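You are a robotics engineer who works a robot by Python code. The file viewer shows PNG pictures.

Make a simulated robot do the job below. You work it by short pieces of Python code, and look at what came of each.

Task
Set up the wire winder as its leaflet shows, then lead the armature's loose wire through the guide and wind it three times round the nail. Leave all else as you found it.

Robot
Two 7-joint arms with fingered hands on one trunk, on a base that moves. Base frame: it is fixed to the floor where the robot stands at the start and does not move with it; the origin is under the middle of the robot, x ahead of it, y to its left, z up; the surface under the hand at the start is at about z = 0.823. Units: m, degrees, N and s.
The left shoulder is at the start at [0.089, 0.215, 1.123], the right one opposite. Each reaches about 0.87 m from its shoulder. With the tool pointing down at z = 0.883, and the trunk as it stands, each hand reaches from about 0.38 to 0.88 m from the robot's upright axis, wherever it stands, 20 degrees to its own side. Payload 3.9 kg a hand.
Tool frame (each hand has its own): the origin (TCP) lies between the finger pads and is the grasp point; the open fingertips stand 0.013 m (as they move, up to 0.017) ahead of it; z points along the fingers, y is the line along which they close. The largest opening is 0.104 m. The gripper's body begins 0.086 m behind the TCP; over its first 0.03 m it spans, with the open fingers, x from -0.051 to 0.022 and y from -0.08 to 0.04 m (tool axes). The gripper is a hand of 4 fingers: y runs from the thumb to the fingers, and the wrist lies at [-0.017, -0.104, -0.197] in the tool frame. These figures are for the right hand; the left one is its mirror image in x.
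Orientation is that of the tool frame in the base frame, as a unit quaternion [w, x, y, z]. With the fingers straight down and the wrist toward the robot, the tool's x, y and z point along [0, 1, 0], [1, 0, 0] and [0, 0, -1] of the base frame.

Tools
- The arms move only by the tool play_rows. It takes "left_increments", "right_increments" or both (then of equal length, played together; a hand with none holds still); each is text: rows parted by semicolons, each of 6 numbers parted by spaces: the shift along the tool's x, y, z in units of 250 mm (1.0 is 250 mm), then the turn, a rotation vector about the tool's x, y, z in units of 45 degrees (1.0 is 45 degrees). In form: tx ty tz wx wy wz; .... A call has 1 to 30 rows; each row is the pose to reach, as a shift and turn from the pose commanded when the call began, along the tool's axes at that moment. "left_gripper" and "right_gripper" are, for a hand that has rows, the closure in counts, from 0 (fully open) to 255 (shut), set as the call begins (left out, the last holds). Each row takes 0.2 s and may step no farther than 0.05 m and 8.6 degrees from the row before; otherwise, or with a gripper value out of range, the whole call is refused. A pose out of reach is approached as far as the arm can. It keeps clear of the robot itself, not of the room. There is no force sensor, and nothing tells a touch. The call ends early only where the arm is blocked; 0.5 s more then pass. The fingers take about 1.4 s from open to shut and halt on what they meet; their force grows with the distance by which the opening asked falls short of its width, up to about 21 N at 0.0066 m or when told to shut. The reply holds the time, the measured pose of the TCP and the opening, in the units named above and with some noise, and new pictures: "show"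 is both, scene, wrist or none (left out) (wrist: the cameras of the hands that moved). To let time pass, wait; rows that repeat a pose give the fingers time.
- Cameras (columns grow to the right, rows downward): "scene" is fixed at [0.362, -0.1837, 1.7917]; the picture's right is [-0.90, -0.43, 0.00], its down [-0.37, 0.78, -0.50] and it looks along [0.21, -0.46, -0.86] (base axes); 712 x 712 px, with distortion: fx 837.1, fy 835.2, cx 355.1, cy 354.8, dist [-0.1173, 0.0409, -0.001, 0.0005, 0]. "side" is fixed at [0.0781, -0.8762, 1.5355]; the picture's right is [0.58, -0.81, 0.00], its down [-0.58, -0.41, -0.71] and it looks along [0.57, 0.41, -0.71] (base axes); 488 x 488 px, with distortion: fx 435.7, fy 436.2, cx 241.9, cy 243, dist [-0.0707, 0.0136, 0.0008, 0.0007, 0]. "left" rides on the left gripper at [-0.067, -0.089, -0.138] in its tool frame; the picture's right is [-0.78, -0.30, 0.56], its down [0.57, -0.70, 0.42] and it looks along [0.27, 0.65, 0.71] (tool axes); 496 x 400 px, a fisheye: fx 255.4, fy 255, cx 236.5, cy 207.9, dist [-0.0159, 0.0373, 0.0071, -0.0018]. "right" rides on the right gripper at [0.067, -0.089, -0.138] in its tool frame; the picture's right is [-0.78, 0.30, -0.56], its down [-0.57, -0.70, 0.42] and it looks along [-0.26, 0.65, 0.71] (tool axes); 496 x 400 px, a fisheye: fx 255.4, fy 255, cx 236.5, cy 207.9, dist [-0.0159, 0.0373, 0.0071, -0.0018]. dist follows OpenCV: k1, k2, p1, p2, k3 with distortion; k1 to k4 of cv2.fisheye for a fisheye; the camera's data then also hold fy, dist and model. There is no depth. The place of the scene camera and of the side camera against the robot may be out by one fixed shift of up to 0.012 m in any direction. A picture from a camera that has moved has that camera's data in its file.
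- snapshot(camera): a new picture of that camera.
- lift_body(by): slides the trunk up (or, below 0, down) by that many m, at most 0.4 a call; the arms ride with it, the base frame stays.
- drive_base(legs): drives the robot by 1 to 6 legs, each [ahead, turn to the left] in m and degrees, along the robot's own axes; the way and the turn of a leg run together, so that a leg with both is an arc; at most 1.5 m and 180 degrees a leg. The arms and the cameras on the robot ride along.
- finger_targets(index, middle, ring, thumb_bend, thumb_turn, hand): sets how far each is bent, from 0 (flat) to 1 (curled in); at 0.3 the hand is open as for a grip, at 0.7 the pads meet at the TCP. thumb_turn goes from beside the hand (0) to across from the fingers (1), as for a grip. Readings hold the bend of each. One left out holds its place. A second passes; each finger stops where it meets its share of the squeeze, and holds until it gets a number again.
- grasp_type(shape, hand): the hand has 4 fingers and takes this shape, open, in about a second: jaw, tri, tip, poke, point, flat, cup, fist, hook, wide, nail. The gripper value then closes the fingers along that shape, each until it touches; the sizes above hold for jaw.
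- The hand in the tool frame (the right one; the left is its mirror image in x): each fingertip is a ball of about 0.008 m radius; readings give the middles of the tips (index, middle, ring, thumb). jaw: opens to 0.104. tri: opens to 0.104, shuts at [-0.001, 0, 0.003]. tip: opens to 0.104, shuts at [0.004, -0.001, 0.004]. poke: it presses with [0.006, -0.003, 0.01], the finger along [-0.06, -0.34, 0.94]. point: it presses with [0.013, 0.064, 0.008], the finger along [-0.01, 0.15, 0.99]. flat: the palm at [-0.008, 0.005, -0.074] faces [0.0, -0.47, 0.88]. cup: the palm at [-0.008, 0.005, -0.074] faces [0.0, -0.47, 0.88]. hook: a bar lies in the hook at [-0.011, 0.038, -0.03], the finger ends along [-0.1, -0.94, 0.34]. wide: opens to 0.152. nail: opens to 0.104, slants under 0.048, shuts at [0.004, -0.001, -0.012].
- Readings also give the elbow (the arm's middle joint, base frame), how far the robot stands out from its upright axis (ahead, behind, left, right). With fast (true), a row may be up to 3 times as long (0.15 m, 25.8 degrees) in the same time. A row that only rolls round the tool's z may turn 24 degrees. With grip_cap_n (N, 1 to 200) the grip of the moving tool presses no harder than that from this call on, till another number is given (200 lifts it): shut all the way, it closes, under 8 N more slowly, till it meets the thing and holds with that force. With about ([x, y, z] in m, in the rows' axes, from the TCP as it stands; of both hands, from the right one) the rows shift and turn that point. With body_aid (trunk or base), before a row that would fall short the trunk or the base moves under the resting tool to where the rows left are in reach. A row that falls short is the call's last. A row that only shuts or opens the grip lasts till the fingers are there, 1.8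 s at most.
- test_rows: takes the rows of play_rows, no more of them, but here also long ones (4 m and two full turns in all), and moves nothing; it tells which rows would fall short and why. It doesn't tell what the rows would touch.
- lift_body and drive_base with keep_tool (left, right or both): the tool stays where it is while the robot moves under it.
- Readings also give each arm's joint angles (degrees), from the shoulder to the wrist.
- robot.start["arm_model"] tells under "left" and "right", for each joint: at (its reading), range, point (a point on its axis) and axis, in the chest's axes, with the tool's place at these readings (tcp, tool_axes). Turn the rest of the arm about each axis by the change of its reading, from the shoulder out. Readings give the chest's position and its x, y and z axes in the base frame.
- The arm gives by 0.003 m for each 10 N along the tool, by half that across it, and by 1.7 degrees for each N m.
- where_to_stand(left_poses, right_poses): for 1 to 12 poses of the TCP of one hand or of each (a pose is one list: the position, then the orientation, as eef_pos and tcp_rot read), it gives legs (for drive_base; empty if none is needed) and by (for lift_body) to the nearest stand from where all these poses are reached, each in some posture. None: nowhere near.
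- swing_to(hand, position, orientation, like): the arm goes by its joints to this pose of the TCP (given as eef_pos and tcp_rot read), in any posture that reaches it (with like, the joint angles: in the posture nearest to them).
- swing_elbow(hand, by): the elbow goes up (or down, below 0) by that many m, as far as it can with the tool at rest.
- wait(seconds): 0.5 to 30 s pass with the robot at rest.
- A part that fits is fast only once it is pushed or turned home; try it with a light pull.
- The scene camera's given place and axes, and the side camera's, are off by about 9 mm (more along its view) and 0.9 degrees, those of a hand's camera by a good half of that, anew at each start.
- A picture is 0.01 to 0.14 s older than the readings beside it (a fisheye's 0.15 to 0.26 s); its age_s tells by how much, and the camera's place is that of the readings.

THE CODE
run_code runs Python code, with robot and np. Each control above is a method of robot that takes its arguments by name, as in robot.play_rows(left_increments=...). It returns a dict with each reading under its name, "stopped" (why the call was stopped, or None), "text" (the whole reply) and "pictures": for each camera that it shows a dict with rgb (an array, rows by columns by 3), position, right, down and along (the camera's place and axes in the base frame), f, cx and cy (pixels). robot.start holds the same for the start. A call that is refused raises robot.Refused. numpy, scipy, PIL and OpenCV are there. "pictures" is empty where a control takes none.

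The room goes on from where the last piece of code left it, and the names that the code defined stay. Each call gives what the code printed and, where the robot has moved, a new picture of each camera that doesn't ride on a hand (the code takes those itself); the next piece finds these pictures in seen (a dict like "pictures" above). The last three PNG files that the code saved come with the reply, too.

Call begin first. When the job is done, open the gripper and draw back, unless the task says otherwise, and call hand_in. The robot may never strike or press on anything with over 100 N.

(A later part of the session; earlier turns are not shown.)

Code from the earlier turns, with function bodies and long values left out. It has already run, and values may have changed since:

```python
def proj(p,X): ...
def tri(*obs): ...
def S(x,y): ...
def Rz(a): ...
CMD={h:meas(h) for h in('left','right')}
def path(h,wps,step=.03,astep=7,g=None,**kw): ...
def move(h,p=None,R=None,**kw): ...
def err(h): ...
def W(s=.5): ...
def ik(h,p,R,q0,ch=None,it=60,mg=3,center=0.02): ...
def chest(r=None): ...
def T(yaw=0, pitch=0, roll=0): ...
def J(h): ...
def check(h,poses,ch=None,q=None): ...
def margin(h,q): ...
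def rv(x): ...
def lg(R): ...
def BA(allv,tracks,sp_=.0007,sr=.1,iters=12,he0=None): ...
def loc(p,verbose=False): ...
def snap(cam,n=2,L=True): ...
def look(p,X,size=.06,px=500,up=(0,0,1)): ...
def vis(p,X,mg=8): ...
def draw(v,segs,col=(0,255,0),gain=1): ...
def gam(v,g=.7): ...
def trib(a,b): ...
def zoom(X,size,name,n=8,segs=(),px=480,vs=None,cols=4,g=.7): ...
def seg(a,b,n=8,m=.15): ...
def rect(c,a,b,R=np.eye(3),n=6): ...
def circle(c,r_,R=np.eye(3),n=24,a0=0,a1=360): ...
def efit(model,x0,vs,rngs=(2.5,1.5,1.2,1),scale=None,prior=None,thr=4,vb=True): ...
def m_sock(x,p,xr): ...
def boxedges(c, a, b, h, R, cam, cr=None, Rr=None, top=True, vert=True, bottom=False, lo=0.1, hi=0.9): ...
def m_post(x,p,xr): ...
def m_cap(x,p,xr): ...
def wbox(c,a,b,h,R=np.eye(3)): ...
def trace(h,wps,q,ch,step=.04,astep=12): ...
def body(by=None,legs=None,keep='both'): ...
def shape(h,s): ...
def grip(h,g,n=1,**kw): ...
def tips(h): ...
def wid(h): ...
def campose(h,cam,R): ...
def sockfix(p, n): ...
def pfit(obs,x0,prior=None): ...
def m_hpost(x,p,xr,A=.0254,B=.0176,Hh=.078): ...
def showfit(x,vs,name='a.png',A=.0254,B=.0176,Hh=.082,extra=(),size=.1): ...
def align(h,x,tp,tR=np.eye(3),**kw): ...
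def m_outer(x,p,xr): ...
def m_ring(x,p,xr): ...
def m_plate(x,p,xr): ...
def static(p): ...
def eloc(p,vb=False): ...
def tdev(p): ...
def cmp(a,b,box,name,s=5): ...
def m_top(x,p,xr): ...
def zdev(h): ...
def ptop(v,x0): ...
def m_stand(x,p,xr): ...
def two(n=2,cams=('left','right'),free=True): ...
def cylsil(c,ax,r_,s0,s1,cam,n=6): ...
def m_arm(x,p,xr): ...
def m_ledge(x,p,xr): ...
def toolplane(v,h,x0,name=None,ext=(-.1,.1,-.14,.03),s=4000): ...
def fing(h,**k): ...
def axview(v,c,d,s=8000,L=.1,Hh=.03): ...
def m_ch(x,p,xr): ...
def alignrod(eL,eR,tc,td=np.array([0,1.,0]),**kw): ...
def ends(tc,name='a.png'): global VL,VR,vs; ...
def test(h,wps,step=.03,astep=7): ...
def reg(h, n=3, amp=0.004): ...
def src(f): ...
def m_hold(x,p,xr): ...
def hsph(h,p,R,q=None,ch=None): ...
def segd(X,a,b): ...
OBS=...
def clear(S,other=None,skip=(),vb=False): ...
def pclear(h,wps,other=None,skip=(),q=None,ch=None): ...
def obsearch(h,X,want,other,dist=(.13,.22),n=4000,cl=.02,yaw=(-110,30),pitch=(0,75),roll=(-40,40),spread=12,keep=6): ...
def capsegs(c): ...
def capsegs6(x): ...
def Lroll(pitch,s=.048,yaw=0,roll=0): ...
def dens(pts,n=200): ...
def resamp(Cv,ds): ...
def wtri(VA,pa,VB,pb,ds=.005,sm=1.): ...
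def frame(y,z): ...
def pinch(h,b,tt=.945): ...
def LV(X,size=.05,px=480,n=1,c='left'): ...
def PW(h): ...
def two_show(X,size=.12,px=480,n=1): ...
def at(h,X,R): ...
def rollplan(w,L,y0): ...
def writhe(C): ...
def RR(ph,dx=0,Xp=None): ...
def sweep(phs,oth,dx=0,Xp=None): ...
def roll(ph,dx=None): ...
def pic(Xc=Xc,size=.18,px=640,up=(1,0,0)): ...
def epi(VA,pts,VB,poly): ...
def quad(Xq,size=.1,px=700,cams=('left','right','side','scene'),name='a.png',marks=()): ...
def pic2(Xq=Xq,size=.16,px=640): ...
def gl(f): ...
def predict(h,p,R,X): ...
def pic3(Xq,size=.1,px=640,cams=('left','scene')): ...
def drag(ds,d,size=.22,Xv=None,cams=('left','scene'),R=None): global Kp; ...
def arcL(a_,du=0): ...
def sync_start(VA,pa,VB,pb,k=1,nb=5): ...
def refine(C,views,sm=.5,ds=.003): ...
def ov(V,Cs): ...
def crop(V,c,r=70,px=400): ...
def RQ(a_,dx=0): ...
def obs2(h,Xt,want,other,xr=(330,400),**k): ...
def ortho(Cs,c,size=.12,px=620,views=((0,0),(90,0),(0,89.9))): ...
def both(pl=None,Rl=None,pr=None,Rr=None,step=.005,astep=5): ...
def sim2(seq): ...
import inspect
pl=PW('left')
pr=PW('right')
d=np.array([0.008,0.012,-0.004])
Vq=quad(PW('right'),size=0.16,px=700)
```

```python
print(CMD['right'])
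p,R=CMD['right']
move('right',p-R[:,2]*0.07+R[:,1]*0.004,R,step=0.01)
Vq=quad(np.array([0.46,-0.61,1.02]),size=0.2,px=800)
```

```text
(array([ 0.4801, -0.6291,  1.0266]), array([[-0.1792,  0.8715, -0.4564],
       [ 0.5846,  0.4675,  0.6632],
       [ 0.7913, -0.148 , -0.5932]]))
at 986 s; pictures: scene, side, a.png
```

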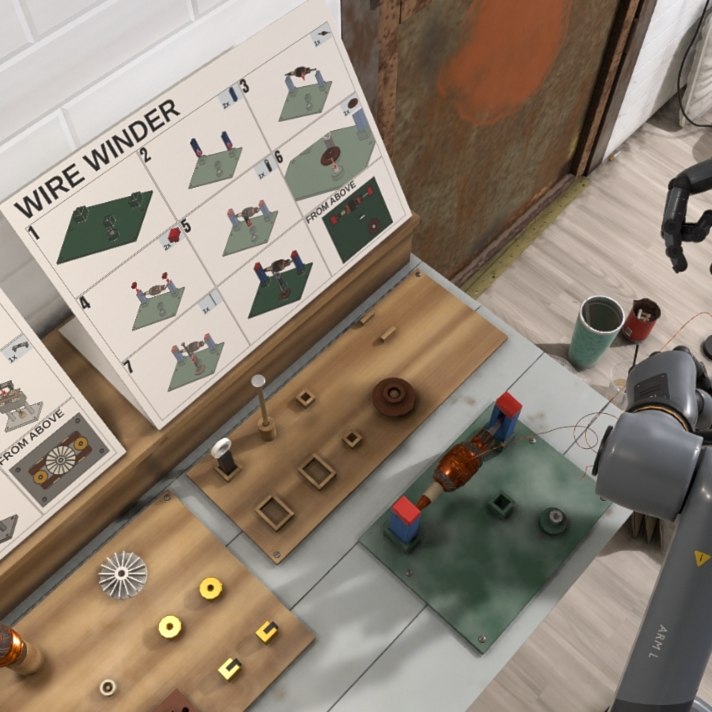

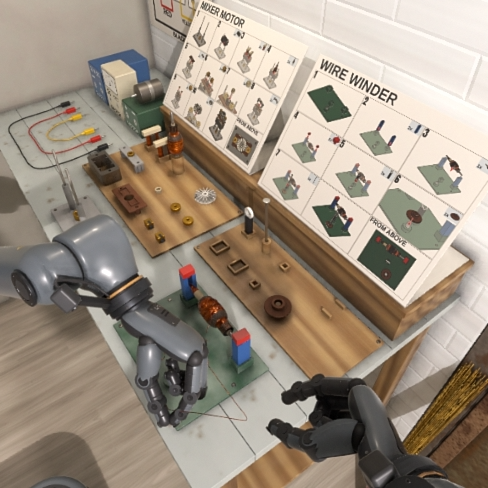

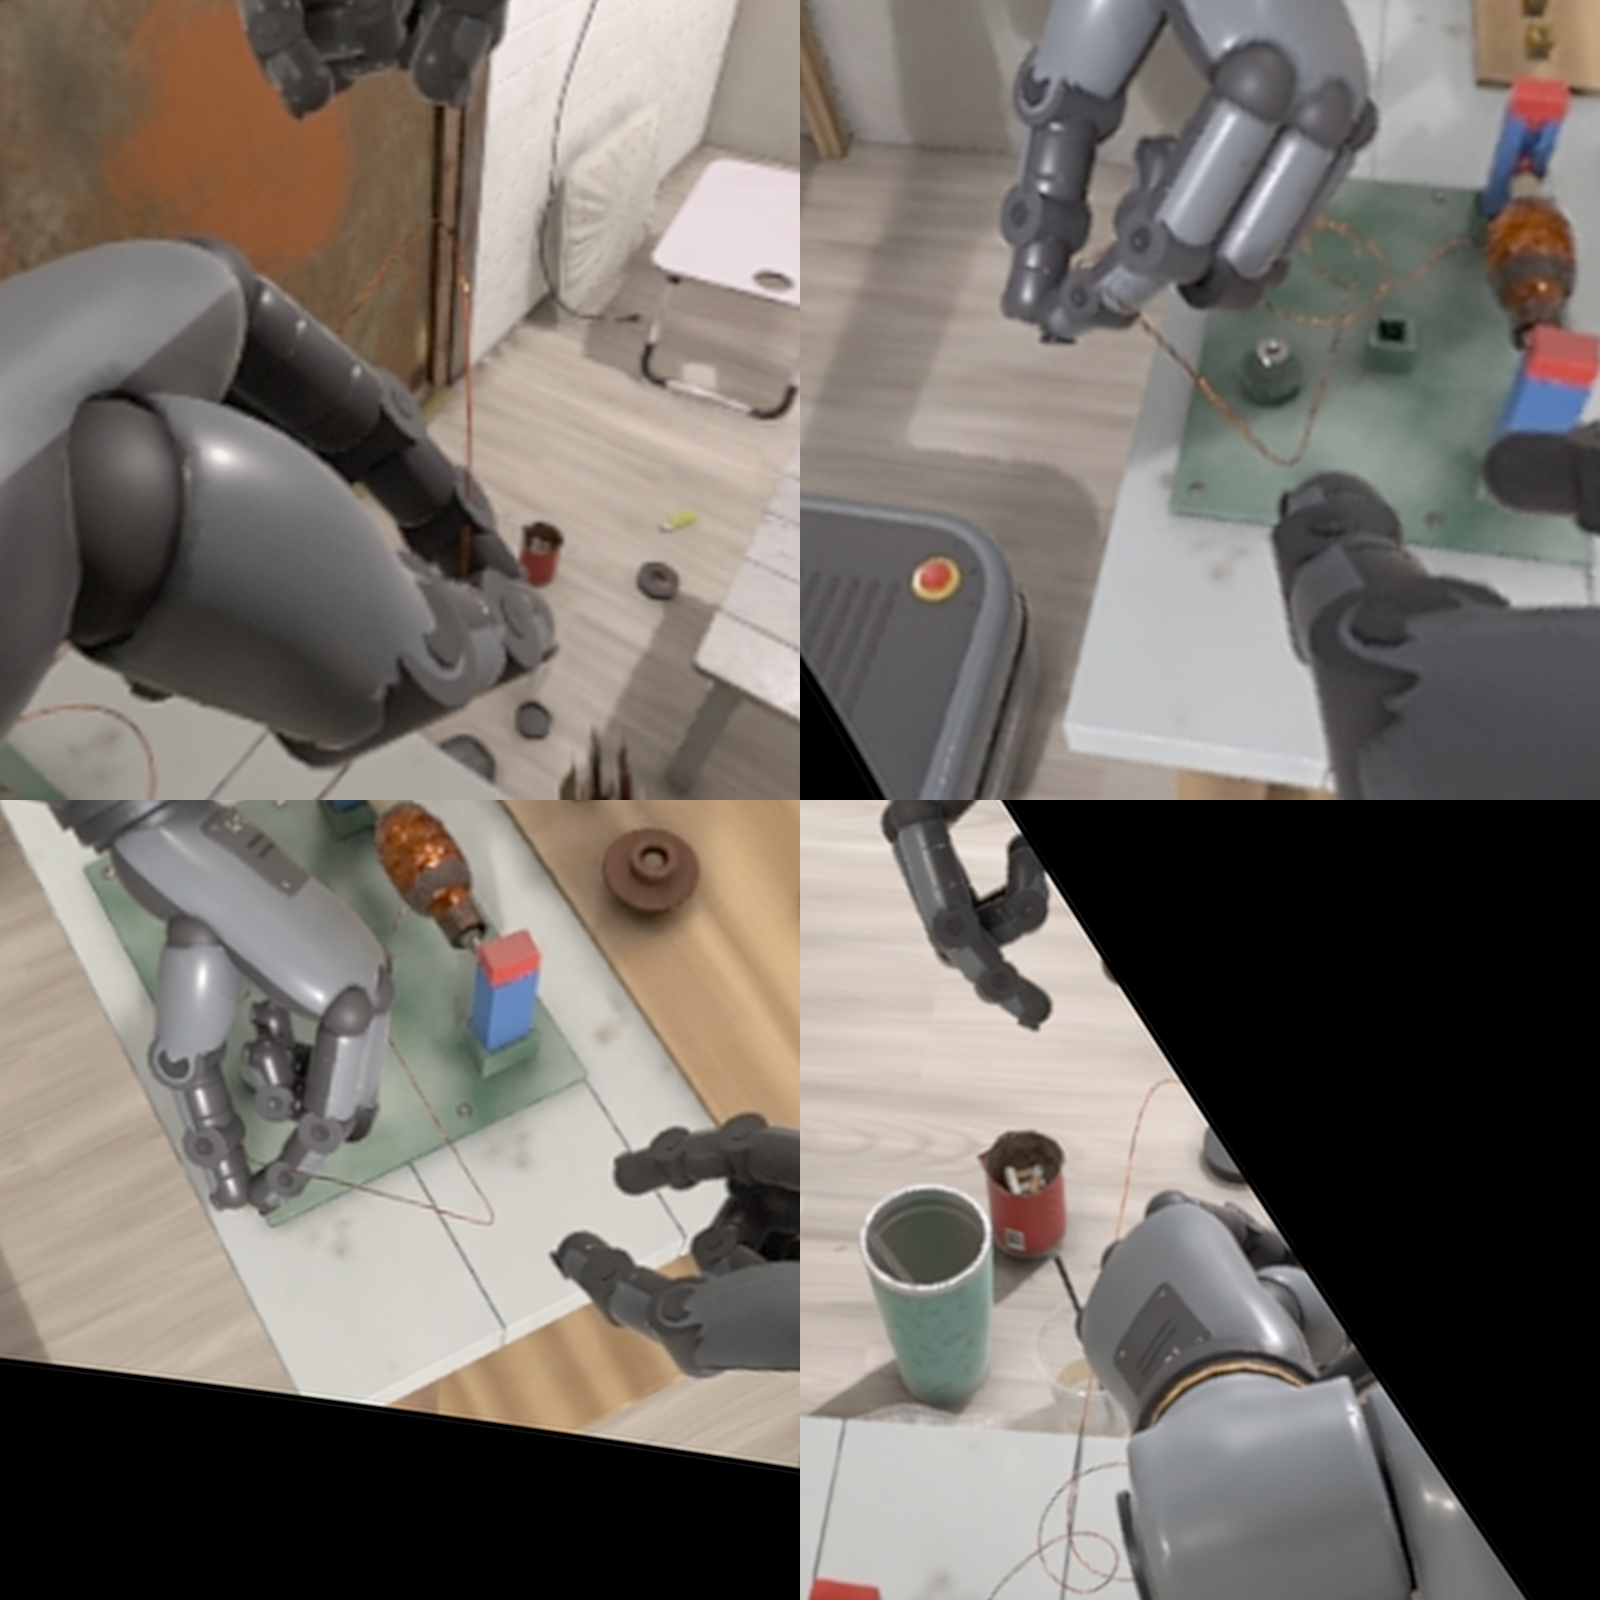

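```python
ap=tri((Vq[0],(445,226)),(Vq[1],(487,462)),(Vq[2],(491,422)))
print(ap)
leg=epi(Vq[0],[(464,260),(468,300),(470,380),(470,460),(465,560)],Vq[1],[(487,462),(470,455),(440,425),(400,378),(342,320),(300,280)])
print(leg)
leg=epi(Vq[0],[(464,260),(468,300),(470,380),(470,460),(465,560)],Vq[2],[(491,422),(470,421),(430,408),(360,390),(285,370),(240,358)])
print(leg)
up=epi(Vq[3],[(335,315),(322,420),(290,600),(272,700)],Vq[1],[(487,462),(503,450),(515,410),(528,360),(545,310),(560,280)])
print(up)
print(PW('left'),J('left'),J('right'))
```

```text
(array([ 0.4785, -0.646 ,  1.0479]), array([0.0065, 0.0052, 0.003 ]))
(464, 260) [((349, 326), [0.4507, -0.6218, 1.0576])]
(468, 300) [((328, 306), [0.4442, -0.6133, 1.0542])]
(470, 380) [((300, 280), [0.4342, -0.5986, 1.0465])]
(470, 460) []
(465, 560) []
[[array([ 0.4507, -0.6218,  1.0576])], [array([ 0.4442, -0.6133,  1.0542])], [array([ 0.4342, -0.5986,  1.0465])], [], []]
(464, 260) [((393, 397), [0.451, -0.6221, 1.0574])]
(468, 300) [((367, 392), [0.445, -0.6146, 1.0532])]
(470, 380) [((327, 382), [0.4355, -0.601, 1.0443])]
(470, 460) [((292, 372), [0.4271, -0.5882, 1.036])]
(465, 560) [((258, 363), [0.4188, -0.574, 1.0249])]
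[[array([ 0.451 , -0.6221,  1.0574])], [array([ 0.445 , -0.6146,  1.0532])], [array([ 0.4355, -0.601 ,  1.0443])], [array([ 0.4271, -0.5882,  1.036 ])], [array([ 0.4188, -0.574 ,  1.0249])]]
(335, 315) [((501, 453), [0.4863, -0.635, 1.0369])]
(322, 420) [((514, 417), [0.4889, -0.6044, 1.0114])]
(290, 600) [((543, 315), [0.4951, -0.5408, 0.9845])]
(272, 700) [((554, 290), [0.4991, -0.5091, 0.965])]
[[array([ 0.4863, -0.635 ,  1.0369])], [array([ 0.4889, -0.6044,  1.0114])], [array([ 0.4951, -0.5408,  0.9845])], [array([ 0.4991, -0.5091,  0.965 ])]]
[ 0.412 -0.578  1.012] [32.4, 14.9, -43.8, 113.2, 49.5, -68.4, 42.3] [23.8, 43.4, 10.3, 93.0, 97.4, -98.1, 16.7]
at 986 s; pictures: none, as the robot has not moved
```

```python
print(tri((Vq[1],(487,462)),(Vq[2],(491,422))))
print(tri((Vq[1],(487,462)),(Vq[3],(372,280))))
print(tri((Vq[2],(491,422)),(Vq[3],(372,280))))
print(tri((Vq[0],(445,226)),(Vq[3],(372,280))))
epi(Vq[2],[(470,421),(430,408),(360,390),(285,370)],Vq[1],[(487,462),(470,455),(440,425),(400,378),(342,320),(300,280)])
for v in Vq[:3]:
    print([np.round(proj(v,PW(h)),0) for h in ('left','right')])
print(tips('left'))
```

```text
(array([ 0.4828, -0.6387,  1.0369]), array([0.001, 0.001]))
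(array([ 0.4784, -0.6451,  1.0464]), array([0.0052, 0.0052]))
(array([ 0.4758, -0.6433,  1.0499]), array([0.0029, 0.0029]))
(array([ 0.4724, -0.646 ,  1.0474]), array([0.0014, 0.0014]))
(470, 421) [((419, 400), [0.4693, -0.6444, 1.0636])]
(430, 408) [((381, 358), [0.4598, -0.6332, 1.0619])]
(360, 390) [((311, 291), [0.4416, -0.6159, 1.0611])]
(285, 370) []
[array([500., 601.]), array([368.,  77.])]
[array([248., 309.]), array([652., 509.])]
[array([249., 392.]), array([619., 416.])]
[[-0.0068  0.0052  0.0029]
 [ 0.0106 -0.0036 -0.0456]
 [ 0.0306 -0.0071 -0.0538]
 [-0.0075 -0.0068  0.0018]]
at 986 s; pictures: none, as the robot has not moved
```

```python
W(1.5)
Vq=quad(np.array([0.465,-0.62,1.04]),size=0.14,px=800)
```

```text
at 988 s; pictures: scene, side, a.png
```

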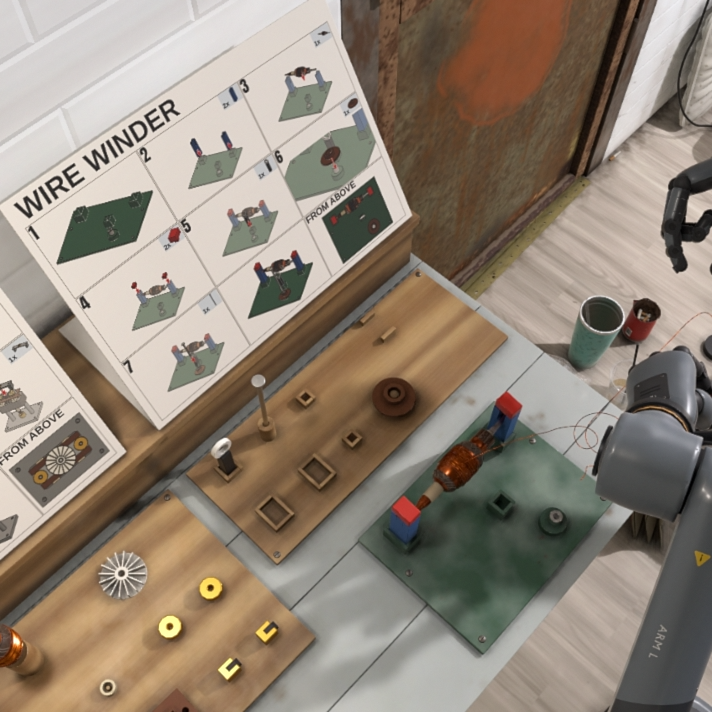

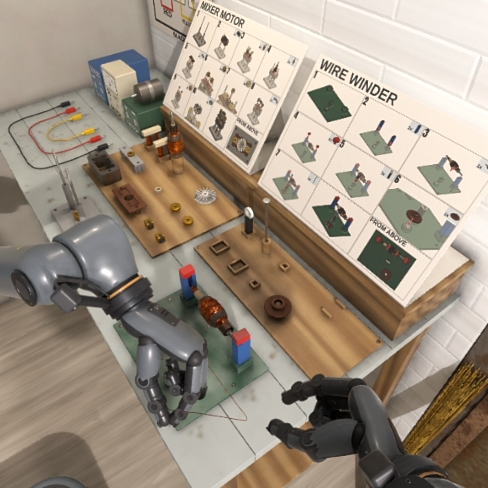

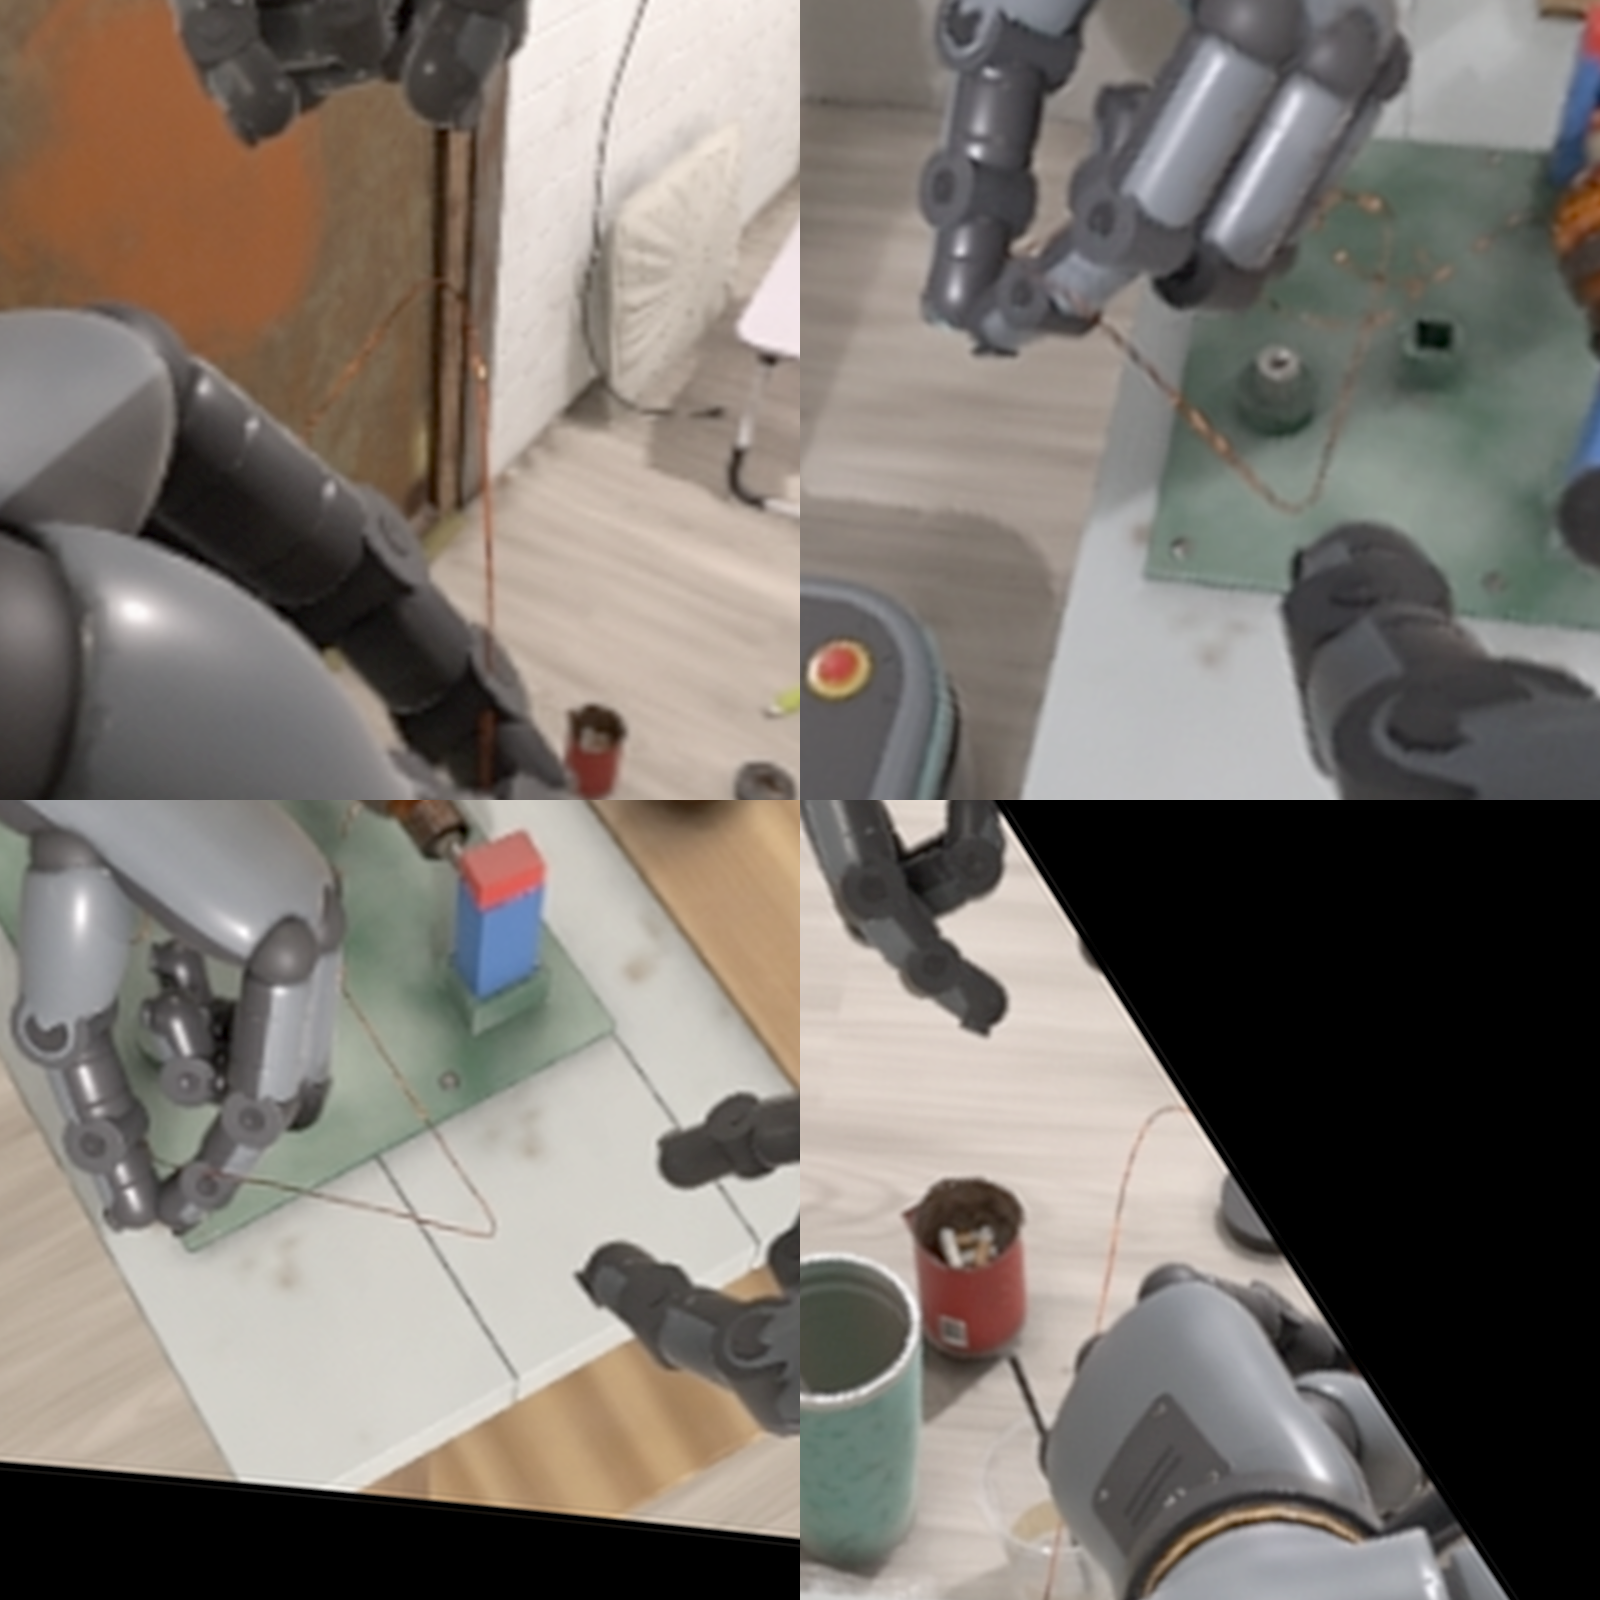

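```python
from scipy.optimize import least_squares
from scipy.interpolate import splprep, splev, CubicSpline
def segd(P,Q):
    # distances from pts P to polyline Q (2D)
    A=Q[:-1];B=Q[1:];D=B-A
    t=np.clip(((P[:,None]-A)*D).sum(2)/np.maximum((D*D).sum(1),1e-12),0,1)
    return np.linalg.norm(P[:,None]-(A+t[...,None]*D),axis=2).min(1)
def projn(v,X): return np.array([proj(v,x) for x in X])
try:
    print(np.array(proj(Vq[0],np.array([[.47,-.6,1.0],[.47,-.61,1.0]]))).shape)
    projn=lambda v,X: np.array(proj(v,X))
except Exception as e: print(e)
def cfit(obs,C0,sm=3.,ns=80,pr=0.3):
    C0=np.array(C0,float); s=np.r_[0,np.cumsum(np.linalg.norm(np.diff(C0,axis=0),axis=1))]
    ss=np.linspace(0,s[-1],ns)
    def cur(x): return CubicSpline(s,x.reshape(-1,3),bc_type='natural')(ss)
    def f(x):
        X=cur(x);r=[]
        for v,pts,w in obs:
            r.append(w*segd(np.array(pts,float),projn(v,X)))
        r.append(pr*100*(x-C0.ravel()))
        r.append(sm*100*np.diff(X,2,axis=0).ravel())
        return np.concatenate(r)
    o=least_squares(f,C0.ravel(),x_scale=0.001,max_nfev=60)
    X=cur(o.x)
    print([np.round(segd(np.array(p,float),projn(v,X)),0) for v,p,w in obs])
    return X
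obs=[(Vq[0],[(312,430),(350,370),(400,305),(440,283),(468,305),(483,372),(490,520),(490,640),(486,760)],1),
(Vq[1],[(575,310),(555,365),(535,430),(518,490),(495,510),(470,495),(400,425),(310,330),(265,298)],1),
(Vq[2],[(345,188),(420,310),(478,392),(494,425),(482,436),(420,420),(300,393),(210,376)],.5),
(Vq[3],[(300,530),(315,420),(330,350),(350,318),(385,310)],.3)]
C0=[(0.497,-0.53,0.975),(0.492,-0.57,0.995),(0.489,-0.605,1.013),(0.486,-0.632,1.035),(0.475,-0.643,1.045),(0.462,-0.634,1.045),(0.44,-0.61,1.035),(0.425,-0.59,1.025),(0.41,-0.572,1.015)]
Xw=cfit(obs,C0)
print(Xw[::4])
```

```text
(2, 2)
[array([1., 0., 1., 1., 1., 0., 0., 1., 1.]), array([0., 0., 0., 0., 0., 0., 0., 0., 0.]), array([0., 0., 3., 3., 0., 1., 1., 0.]), array([0., 2., 3., 3., 0.])]
[[ 0.4999 -0.5221  0.9755]
 [ 0.4981 -0.5315  0.9798]
 [ 0.4963 -0.5412  0.9843]
 [ 0.4947 -0.5516  0.9892]
 [ 0.4934 -0.563   0.9944]
 [ 0.4923 -0.575   0.9999]
 [ 0.4915 -0.5858  1.0047]
 [ 0.4906 -0.5936  1.0076]
 [ 0.4895 -0.598   1.0088]
 [ 0.4885 -0.6045  1.0118]
 [ 0.4876 -0.6198  1.021 ]
 [ 0.4837 -0.6396  1.0378]
 [ 0.4671 -0.6372  1.055 ]
 [ 0.4434 -0.6126  1.0525]
 [ 0.4241 -0.5834  1.0246]
 [ 0.414  -0.5639  0.9972]
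 [ 0.4168 -0.5669  0.9973]
 [ 0.4276 -0.5861  1.0214]
 [ 0.4343 -0.599   1.0405]
 [ 0.4313 -0.5952  1.0405]]
at 988 s; pictures: none, as the robot has not moved
```

```python
C0=[(0.497,-0.535,0.981),(0.493,-0.57,0.997),(0.489,-0.605,1.012),(0.485,-0.634,1.033),(0.474,-0.642,1.050),(0.458,-0.628,1.056),(0.443,-0.612,1.051),(0.432,-0.596,1.038),(0.423,-0.582,1.024),(0.414,-0.568,1.008)]
Xw=cfit(obs,C0,pr=1.5)
print(Xw[::5])
Cg=np.array([0.4385,-0.6055,1.047]); t0=np.array([-0.49,0.69,-0.53]);t0/=np.linalg.norm(t0)
print(inspect.getdoc(sim2), inspect.getdoc(check), inspect.getdoc(pclear))
import dis
print(check('right',[(at('right',Cg,T(40,80,0)),T(40,80,0))]) if False else '')
print(at('right',Cg,T(40,80,0)))
```

```text
[array([1., 1., 0., 0., 0., 0., 0., 0., 0.]), array([0., 0., 0., 0., 0., 1., 0., 0., 0.]), array([0., 1., 3., 3., 0., 1., 1., 0.]), array([0., 2., 3., 2., 1.])]
[[ 0.4984 -0.5285  0.9804]
 [ 0.4963 -0.5455  0.9896]
 [ 0.4943 -0.5618  0.9975]
 [ 0.4922 -0.5769  1.0031]
 [ 0.4903 -0.5914  1.0075]
 [ 0.4888 -0.6066  1.0134]
 [ 0.4876 -0.6228  1.0228]
 [ 0.4853 -0.6362  1.0337]
 [ 0.4804 -0.6423  1.0436]
 [ 0.4708 -0.6395  1.0525]
 [ 0.458  -0.6294  1.0578]
 [ 0.4468 -0.6168  1.0548]
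 [ 0.4384 -0.6054  1.0469]
 [ 0.4314 -0.595   1.0385]
 [ 0.4243 -0.5836  1.0307]
 [ 0.4187 -0.5739  1.0193]]
None None None

(array([ 0.4415, -0.6121,  1.0484]), array([[-0.6428,  0.133 ,  0.7544],
       [ 0.766 ,  0.1116,  0.633 ],
       [ 0.    ,  0.9848, -0.1736]]))
at 988 s; pictures: none, as the robot has not moved
```

```python
R=T(40,80,0)
print(check('right',[CMD['right'],at('right',Cg,R)]))
print(pclear('right',[at('right',Cg,R)],other=None))
S=hsph('right',*CMD['right']); print(type(S), np.array(S).shape if not isinstance(S,tuple) else [np.array(s).shape for s in S])
print(sim2([(CMD['left'],CMD['right'])]))
print(ik('right',*at('right',Cg,R),J('right')))
print(chest())
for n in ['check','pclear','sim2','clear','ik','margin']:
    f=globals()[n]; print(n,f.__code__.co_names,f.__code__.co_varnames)
```

```text
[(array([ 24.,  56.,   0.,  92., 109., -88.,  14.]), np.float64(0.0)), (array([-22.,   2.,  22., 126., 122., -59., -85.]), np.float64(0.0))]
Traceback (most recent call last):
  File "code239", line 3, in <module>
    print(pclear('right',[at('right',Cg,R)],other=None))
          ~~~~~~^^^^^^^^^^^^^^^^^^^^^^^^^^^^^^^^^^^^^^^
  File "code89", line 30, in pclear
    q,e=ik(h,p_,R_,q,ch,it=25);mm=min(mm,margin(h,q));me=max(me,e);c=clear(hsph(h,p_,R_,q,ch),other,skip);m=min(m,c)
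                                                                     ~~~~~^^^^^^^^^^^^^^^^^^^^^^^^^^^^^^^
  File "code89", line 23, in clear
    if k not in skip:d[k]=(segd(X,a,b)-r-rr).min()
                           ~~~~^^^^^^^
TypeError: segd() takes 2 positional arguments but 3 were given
at 988 s; pictures: none, as the robot has not moved
```

```python
pld2=segd
def segd(X,a,b):
    a=np.array(a,float);b=np.array(b,float);D=b-a
    t=np.clip(((X-a)@D)/max(D@D,1e-12),0,1)
    return np.linalg.norm(X-(a+t[...,None]*D),axis=-1)
def cfit(ob,C0,sm=3.,ns=80,pr=1.5):
    C0=np.array(C0,float); s=np.r_[0,np.cumsum(np.linalg.norm(np.diff(C0,axis=0),axis=1))]
    ss=np.linspace(0,s[-1],ns)
    def cur(x): return CubicSpline(s,x.reshape(-1,3),bc_type='natural')(ss)
    def f(x):
        X=cur(x);r=[]
        for v,pts,w in ob:
            r.append(w*pld2(np.array(pts,float),np.array(proj(v,X))))
        r.append(pr*100*(x-C0.ravel()))
        r.append(sm*100*np.diff(X,2,axis=0).ravel())
        return np.concatenate(r)
    o=least_squares(f,C0.ravel(),x_scale=0.001,max_nfev=60)
    X=cur(o.x)
    print([np.round(pld2(np.array(p,float),np.array(proj(v,X))),0) for v,p,w in ob])
    return X
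import types
def gl(f):
    out=set()
    def rec(c):
        for i in dis.get_instructions(c):
            if i.opname=='LOAD_GLOBAL': out.add(i.argval)
        for k in c.co_consts:
            if isinstance(k,types.CodeType): rec(k)
    rec(f.__code__);return out
FN={k:v for k,v in globals().items() if isinstance(v,types.FunctionType) and v.__globals__ is globals()}
USED={}
for k,f in FN.items():
    for g in gl(f): USED.setdefault(g,[]).append(k)
for nm in ['segd','obs','up','leg','ap','d','C0','Xw','projn','cfit','t0','Cg','S','R','p','pl','pr','n','v','f','k','g','dis','types','gl','FN']:
    if nm in USED: print(nm,USED[nm])
print(sorted(FN))
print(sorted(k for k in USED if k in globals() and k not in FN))
print(pclear('right',[at('right',Cg,R)],other=hsph('left',*CMD['left'])))
print(sim2([(CMD['left'],CMD['right'])]))
print(ik('right',*at('right',Cg,R),J('right')))
```

```text
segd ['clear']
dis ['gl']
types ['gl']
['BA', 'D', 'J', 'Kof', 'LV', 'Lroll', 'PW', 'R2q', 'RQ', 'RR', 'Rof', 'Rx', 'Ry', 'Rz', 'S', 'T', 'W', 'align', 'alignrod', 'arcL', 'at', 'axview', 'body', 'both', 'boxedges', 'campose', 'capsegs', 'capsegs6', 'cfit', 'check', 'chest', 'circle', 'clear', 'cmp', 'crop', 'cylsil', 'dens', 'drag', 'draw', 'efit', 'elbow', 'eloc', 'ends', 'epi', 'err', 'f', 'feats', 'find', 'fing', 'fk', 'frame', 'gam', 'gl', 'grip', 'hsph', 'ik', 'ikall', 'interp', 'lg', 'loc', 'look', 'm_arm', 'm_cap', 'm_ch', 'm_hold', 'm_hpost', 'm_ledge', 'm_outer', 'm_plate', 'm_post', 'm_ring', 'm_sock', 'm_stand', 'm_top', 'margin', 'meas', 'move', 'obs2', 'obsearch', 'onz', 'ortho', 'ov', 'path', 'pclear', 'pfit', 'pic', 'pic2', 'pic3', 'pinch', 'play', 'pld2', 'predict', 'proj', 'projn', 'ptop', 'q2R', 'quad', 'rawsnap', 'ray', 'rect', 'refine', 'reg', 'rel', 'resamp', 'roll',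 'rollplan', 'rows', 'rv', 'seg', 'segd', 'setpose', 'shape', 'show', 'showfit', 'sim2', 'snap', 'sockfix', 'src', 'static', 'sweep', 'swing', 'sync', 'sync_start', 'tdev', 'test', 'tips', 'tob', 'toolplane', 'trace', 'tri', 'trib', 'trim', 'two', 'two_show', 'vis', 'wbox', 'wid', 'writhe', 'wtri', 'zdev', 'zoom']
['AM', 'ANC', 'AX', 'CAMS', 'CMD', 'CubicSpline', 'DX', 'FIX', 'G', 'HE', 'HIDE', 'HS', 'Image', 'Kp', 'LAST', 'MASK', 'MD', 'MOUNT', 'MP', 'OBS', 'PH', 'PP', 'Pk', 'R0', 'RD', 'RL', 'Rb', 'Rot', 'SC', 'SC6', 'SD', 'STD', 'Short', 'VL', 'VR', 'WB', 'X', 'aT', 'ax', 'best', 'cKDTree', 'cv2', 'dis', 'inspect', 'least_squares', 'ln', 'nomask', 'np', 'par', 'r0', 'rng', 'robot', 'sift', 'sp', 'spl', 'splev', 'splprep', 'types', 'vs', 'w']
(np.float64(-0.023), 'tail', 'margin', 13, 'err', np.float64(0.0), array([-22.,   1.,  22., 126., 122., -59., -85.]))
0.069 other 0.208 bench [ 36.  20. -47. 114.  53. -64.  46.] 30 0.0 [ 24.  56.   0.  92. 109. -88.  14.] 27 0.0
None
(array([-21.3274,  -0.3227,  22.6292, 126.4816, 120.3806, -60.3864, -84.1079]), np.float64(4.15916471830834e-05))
at 988 s; pictures: none, as the robot has not moved
```

```python
SL=hsph('left',*CMD['left'])
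SK=('coil','tail','tipw')
Pf=np.array([0.475,-0.83,0.99])
res=[]
for yaw in range(0,80,15):
  for pitch in (45,60,75,90,105):
    for rl in (-30,-15,0,15,30,45):
      R=T(yaw,pitch,0)@Rz(rl)
      a=np.degrees(np.arccos(abs(R[:,0]@t0))); 
      if a>38 or abs(R[:,2]@t0)>0.45: continue
      q,e=ik('right',*at('right',Cg,R),J('right'),it=80)
      if e>1e-3: continue
      c=clear(hsph('right',*at('right',Cg,R),q),SL,SK)
      res.append((yaw,pitch,rl,round(a),round(float(R[:,2]@t0),2),c,round(margin('right',q)),np.round(q)))
for r in res: print(r)
```

```text
(0, 45, -30, 16, 0.03, (np.float64(-0.005081239518977779), 'other'), 3, array([-32.,  80.,  -7., 141., -43., -26.,  84.]))
(0, 60, -30, 18, -0.16, (np.float64(-0.004507785281955577), 'other'), 5, array([-35.,  31., -12., 139., -33.,  -4.,  28.]))
(0, 60, -15, 32, -0.16, (np.float64(-0.004168295179191012), 'other'), 7, array([-38.,  16., -14., 137., -44.,  -3.,  38.]))
(0, 75, -30, 23, -0.34, (np.float64(-0.004072434539620369), 'other'), 10, array([-38.,  18., -14., 134., -17.,  15.,  -4.]))
(0, 75, -15, 34, -0.34, (np.float64(-0.0039434594360793634), 'other'), 12, array([-40.,   4., -16., 132., -21.,  18.,   4.]))
(15, 45, -30, 11, 0.17, (np.float64(-0.006007860917871671), 'other'), 4, array([-34.,  69.,  -1., 140.,  -5.,  -5.,  38.]))
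(15, 45, -15, 23, 0.17, (np.float64(-0.005356967090965864), 'other'), 4, array([-33.,  60.,  -5., 140., -22., -11.,  58.]))
(15, 45, 0, 37, 0.17, (np.float64(-0.0049411290592993595), 'other'), 3, array([-33.,  57.,  -9., 141., -36., -21.,  79.]))
(15, 60, -30, 7, 0.01, (np.float64(-0.005221739958283962), 'other'), 4, array([-35.,  52.,  -6., 140.,  14.,   5.,  -1.]))
(15, 60, -15, 22, 0.01, (np.float64(-0.004863892949196938), 'other'), 5, array([-36.,  37.,  -9., 139.,  -3.,   3.,  16.]))
(15, 60, 0, 37, 0.01, (np.float64(-0.004768018641533277), 'other'), 6, array([-37.,  23., -12., 138., -16.,  -0.,  31.]))
(15, 75, -30, 11, -0.15, (np.float64(-0.004577826001415708), 'other'), 4, array([ -33.,   12.,   13.,  140.,  113.,  -38., -109.]))
(15, 75, -15, 23, -0.15, (np.float64(-0.004494807557281308), 'other'), 6, array([-35.,  47., -14., 138.,  44.,  25., -31.]))
(15, 75, 0, 37, -0.15, (np.float64(-0.004703285104109285), 'other'), 8, array([-37.,  25., -15., 136.,  20.,  19.,  -7.]))
(15, 90, -30, 18, -0.3, (np.float64(-0.004113910514306762), 'other'), 14, array([ -28.,   -5.,   18.,  130.,  125.,  -58., -129.]))
(15, 90, -15, 25, -0.3, (np.float64(-0.0042719502589397), 'other'), 14, array([ -30.,   -9.,   17.,  129.,  129.,  -54., -123.]))
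(15, 90, 0, 37, -0.3, (np.float64(-0.004750922261930433), 'other'), 10, array([ -32.,  -13.,   14.,  128.,  134.,  -50., -118.]))
(15, 105, -30, 25, -0.42, (np.float64(-0.003856400969793783), 'other'), 12, array([ -21.,  -11.,   23.,  118.,  134.,  -74., -142.]))
(15, 105, -15, 28, -0.42, (np.float64(-0.004208529599668123), 'other'), 8, array([ -22.,  -15.,   22.,  115.,  140.,  -71., -135.]))
(15, 105, 0, 37, -0.42, (np.float64(-0.004907992503420826), 'other'), 6, array([ -24.,  -17.,   20.,  114.,  145.,  -67., -128.]))
(30, 45, -30, 19, 0.32, (np.float64(-0.007110039370915186), 'other'), 3, array([-29.,  68.,  17., 141., 111., -23., -63.]))
(30, 45, -15, 22, 0.32, (np.float64(-0.0064547713196519), 'other'), 3, array([-40.,  84.,  24., 141., 144.,  -2., -77.]))
(30, 45, 0, 32, 0.32, (np.float64(-0.0059516342687425325), 'other'), 4, array([-34.,  61.,  -3., 140.,   3.,  -5.,  45.]))
(30, 60, -30, 11, 0.2, (np.float64(-0.006147599319006096), 'other'), 5, array([-21.,  16.,  19., 139.,  98., -58., -80.]))
(30, 60, -15, 19, 0.2, (np.float64(-0.00583452384709944), 'other'), 3, array([-29.,  30.,  14., 141., 105., -34., -72.]))
(30, 60, 0, 32, 0.2, (np.float64(-0.005705279655485687), 'other'), 3, array([-35.,  51.,  13., 141., 138.,  -8., -85.]))
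(30, 75, -30, 4, 0.06, (np.float64(-0.0053333694357782305), 'other'), 12, array([ -21.,    6.,   22.,  132.,  113.,  -63., -101.]))
(30, 75, -15, 18, 0.06, (np.float64(-0.005347592653200263), 'other'), 11, array([-25.,   3.,  20., 133., 114., -55., -93.]))
(30, 75, 0, 32, 0.06, (np.float64(-0.005581765766913313), 'other'), 9, array([-29.,   2.,  16., 135., 115., -45., -85.]))
(30, 90, -30, 5, -0.08, (np.float64(-0.00471448437674938), 'other'), 21, array([ -18.,   -2.,   25.,  122.,  125.,  -73., -117.]))
(30, 90, -15, 18, -0.08, (np.float64(-0.005022878946335518), 'other'), 18, array([ -21.,   -5.,   24.,  122.,  128.,  -67., -109.]))
(30, 90, 0, 32, -0.08, (np.float64(-0.005588578747512826), 'other'), 15, array([ -24.,   -8.,   21.,  124.,  130.,  -59., -102.]))
(30, 105, -30, 12, -0.21, (np.float64(-0.004325369849828314), 'other'), 16, array([ -12.,   -7.,   29.,  111.,  135.,  -84., -129.]))
(30, 105, -15, 20, -0.21, (np.float64(-0.0048792199423558155), 'other'), 13, array([ -14.,  -10.,   27.,  110.,  138.,  -79., -120.]))
(30, 105, 0, 32, -0.21, (np.float64(-0.005725307040823517), 'other'), 10, array([ -17.,  -13.,   25.,  111.,  142.,  -73., -112.]))
(45, 60, -30, 23, 0.39, (np.float64(-0.007232515612806245), 'other'), 16, array([-11.,  18.,  24., 128., 109., -74., -82.]))
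(45, 60, -15, 25, 0.39, (np.float64(-0.007028392236135161), 'other'), 13, array([-15.,  15.,  23., 131., 106., -67., -72.]))
(45, 60, 0, 33, 0.39, (np.float64(-0.006919079468197288), 'other'), 9, array([-20.,  13.,  21., 135., 101., -57., -60.]))
(45, 75, -30, 16, 0.27, (np.float64(-0.006297781545329249), 'other'), 23, array([-11.,  10.,  27., 121., 119., -79., -97.]))
(45, 75, -15, 22, 0.27, (np.float64(-0.0064577260743088755), 'other'), 20, array([-14.,   6.,  26., 124., 118., -72., -87.]))
(45, 75, 0, 33, 0.27, (np.float64(-0.006755070461272314), 'other'), 17, array([-19.,   3.,  24., 127., 116., -63., -77.]))
(45, 90, -30, 8, 0.14, (np.float64(-0.005571355369867498), 'other'), 26, array([  -8.,    3.,   29.,  112.,  128.,  -86., -109.]))
(45, 90, -15, 19, 0.14, (np.float64(-0.006062146214362317), 'other'), 22, array([-11.,  -1.,  28., 114., 129., -79., -99.]))
(45, 90, 0, 33, 0.14, (np.float64(-0.006734992782688541), 'other'), 19, array([-15.,  -4.,  26., 116., 129., -71., -89.]))
(45, 105, -30, 3, -0.0, (np.float64(-0.005092795067422114), 'other'), 21, array([  -4.,   -2.,   32.,  102.,  137.,  -94., -118.]))
(45, 105, -15, 18, -0.0, (np.float64(-0.005864159751930539), 'other'), 17, array([  -6.,   -6.,   31.,  103.,  138.,  -88., -108.]))
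(45, 105, 0, 33, -0.0, (np.float64(-0.006860037859268517), 'other'), 14, array([-10.,  -9.,  29., 105., 140., -81., -98.]))
(60, 90, -30, 21, 0.35, (np.float64(-0.006637924658233249), 'other'), 18, array([   1.,    9.,   29.,  101.,  133.,  -97., -103.]))
(60, 90, -15, 28, 0.35, (np.float64(-0.007335093286431692), 'other'), 24, array([ -2.,   4.,  30., 103., 132., -91., -91.]))
(60, 105, -30, 14, 0.2, (np.float64(-0.006118910435344488), 'other'), 11, array([   4.,    3.,   32.,   92.,  140., -104., -110.]))
(60, 105, -15, 26, 0.2, (np.float64(-0.007113150237197073), 'other'), 17, array([  1.,  -1.,  33.,  93., 140., -98., -97.]))
(75, 105, -30, 27, 0.38, (np.float64(-0.007347910288959335), 'other'), 3, array([  11.,    9.,   28.,   80.,  146., -112., -103.]))
(75, 105, -15, 37, 0.38, (np.float64(-0.008558535889922024), 'other'), 9, array([   9.,    3.,   32.,   83.,  143., -106.,  -88.]))
at 988 s; pictures: none, as the robot has not moved
```

```python
Cg=np.array([0.446,-0.616,1.0543]); Rc=T(45,90,0)@Rz(-12)
z=Rc[:,2]
wps=[at('right',np.array([0.47,-0.72,1.07]),T(45,65,0)@Rz(20)),at('right',Cg-z*0.06+np.array([0.01,-0.02,0]),Rc),at('right',Cg-z*0.035,Rc)]
print(pclear('right',wps,other=SL,skip=SK))
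print(pclear('right',wps+[at('right',Cg+z*0.006,Rc)],other=SL,skip=SK))
print(test('right',wps))
```

```text
(np.float64(0.033), 'other', 'margin', 20, 'err', np.float64(0.0), array([-12.,  -0.,  34., 114., 132., -81., -94.]))
(np.float64(0.001), 'other', 'margin', 20, 'err', np.float64(0.0), array([-10.,   0.,  28., 113., 129., -76., -96.]))
every row is in reach
right fingertips at the last pose, as now bent (base frame): [[0.188, -0.737, 1.073], [0.153, -0.779, 1.056], [0.154, -0.8, 1.056], [0.191, -0.745, 1.036]]
None
at 988 s; pictures: scene, side
```

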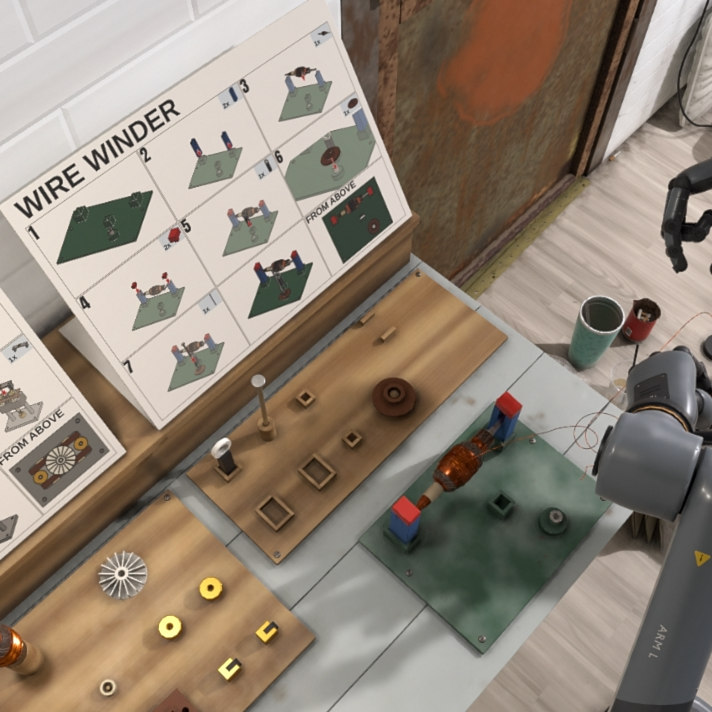

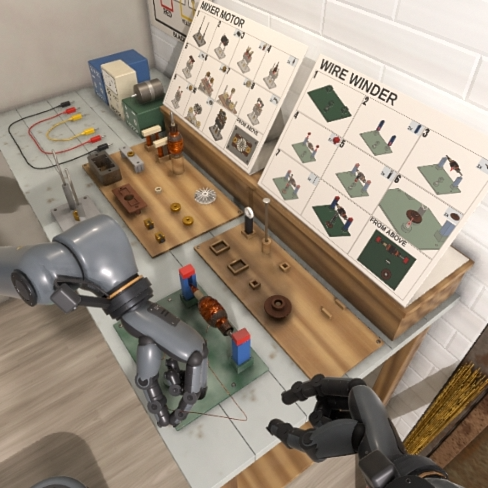

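```python
path('right',wps,step=0.02)
pinch('right',.65)
Vq=quad(Cg,size=0.13,px=800,marks=[Cg,PW('right')])
print(J('right'),err('right'))
```

```text
pinch 0.65 [0.0073 0.0128 0.0042] [ 0.007  -0.0163  0.004 ] [0.65, 0.93, 0.95, 0.66, 0.97]
[-16.1, 8.0, 28.3, 113.1, 139.5, -75.2, -99.4] (array([-0.2, -1.4, -1.1]), array([ 0.16,  0.04, -0.48]))
at 993 s; pictures: scene, side, a.png
```

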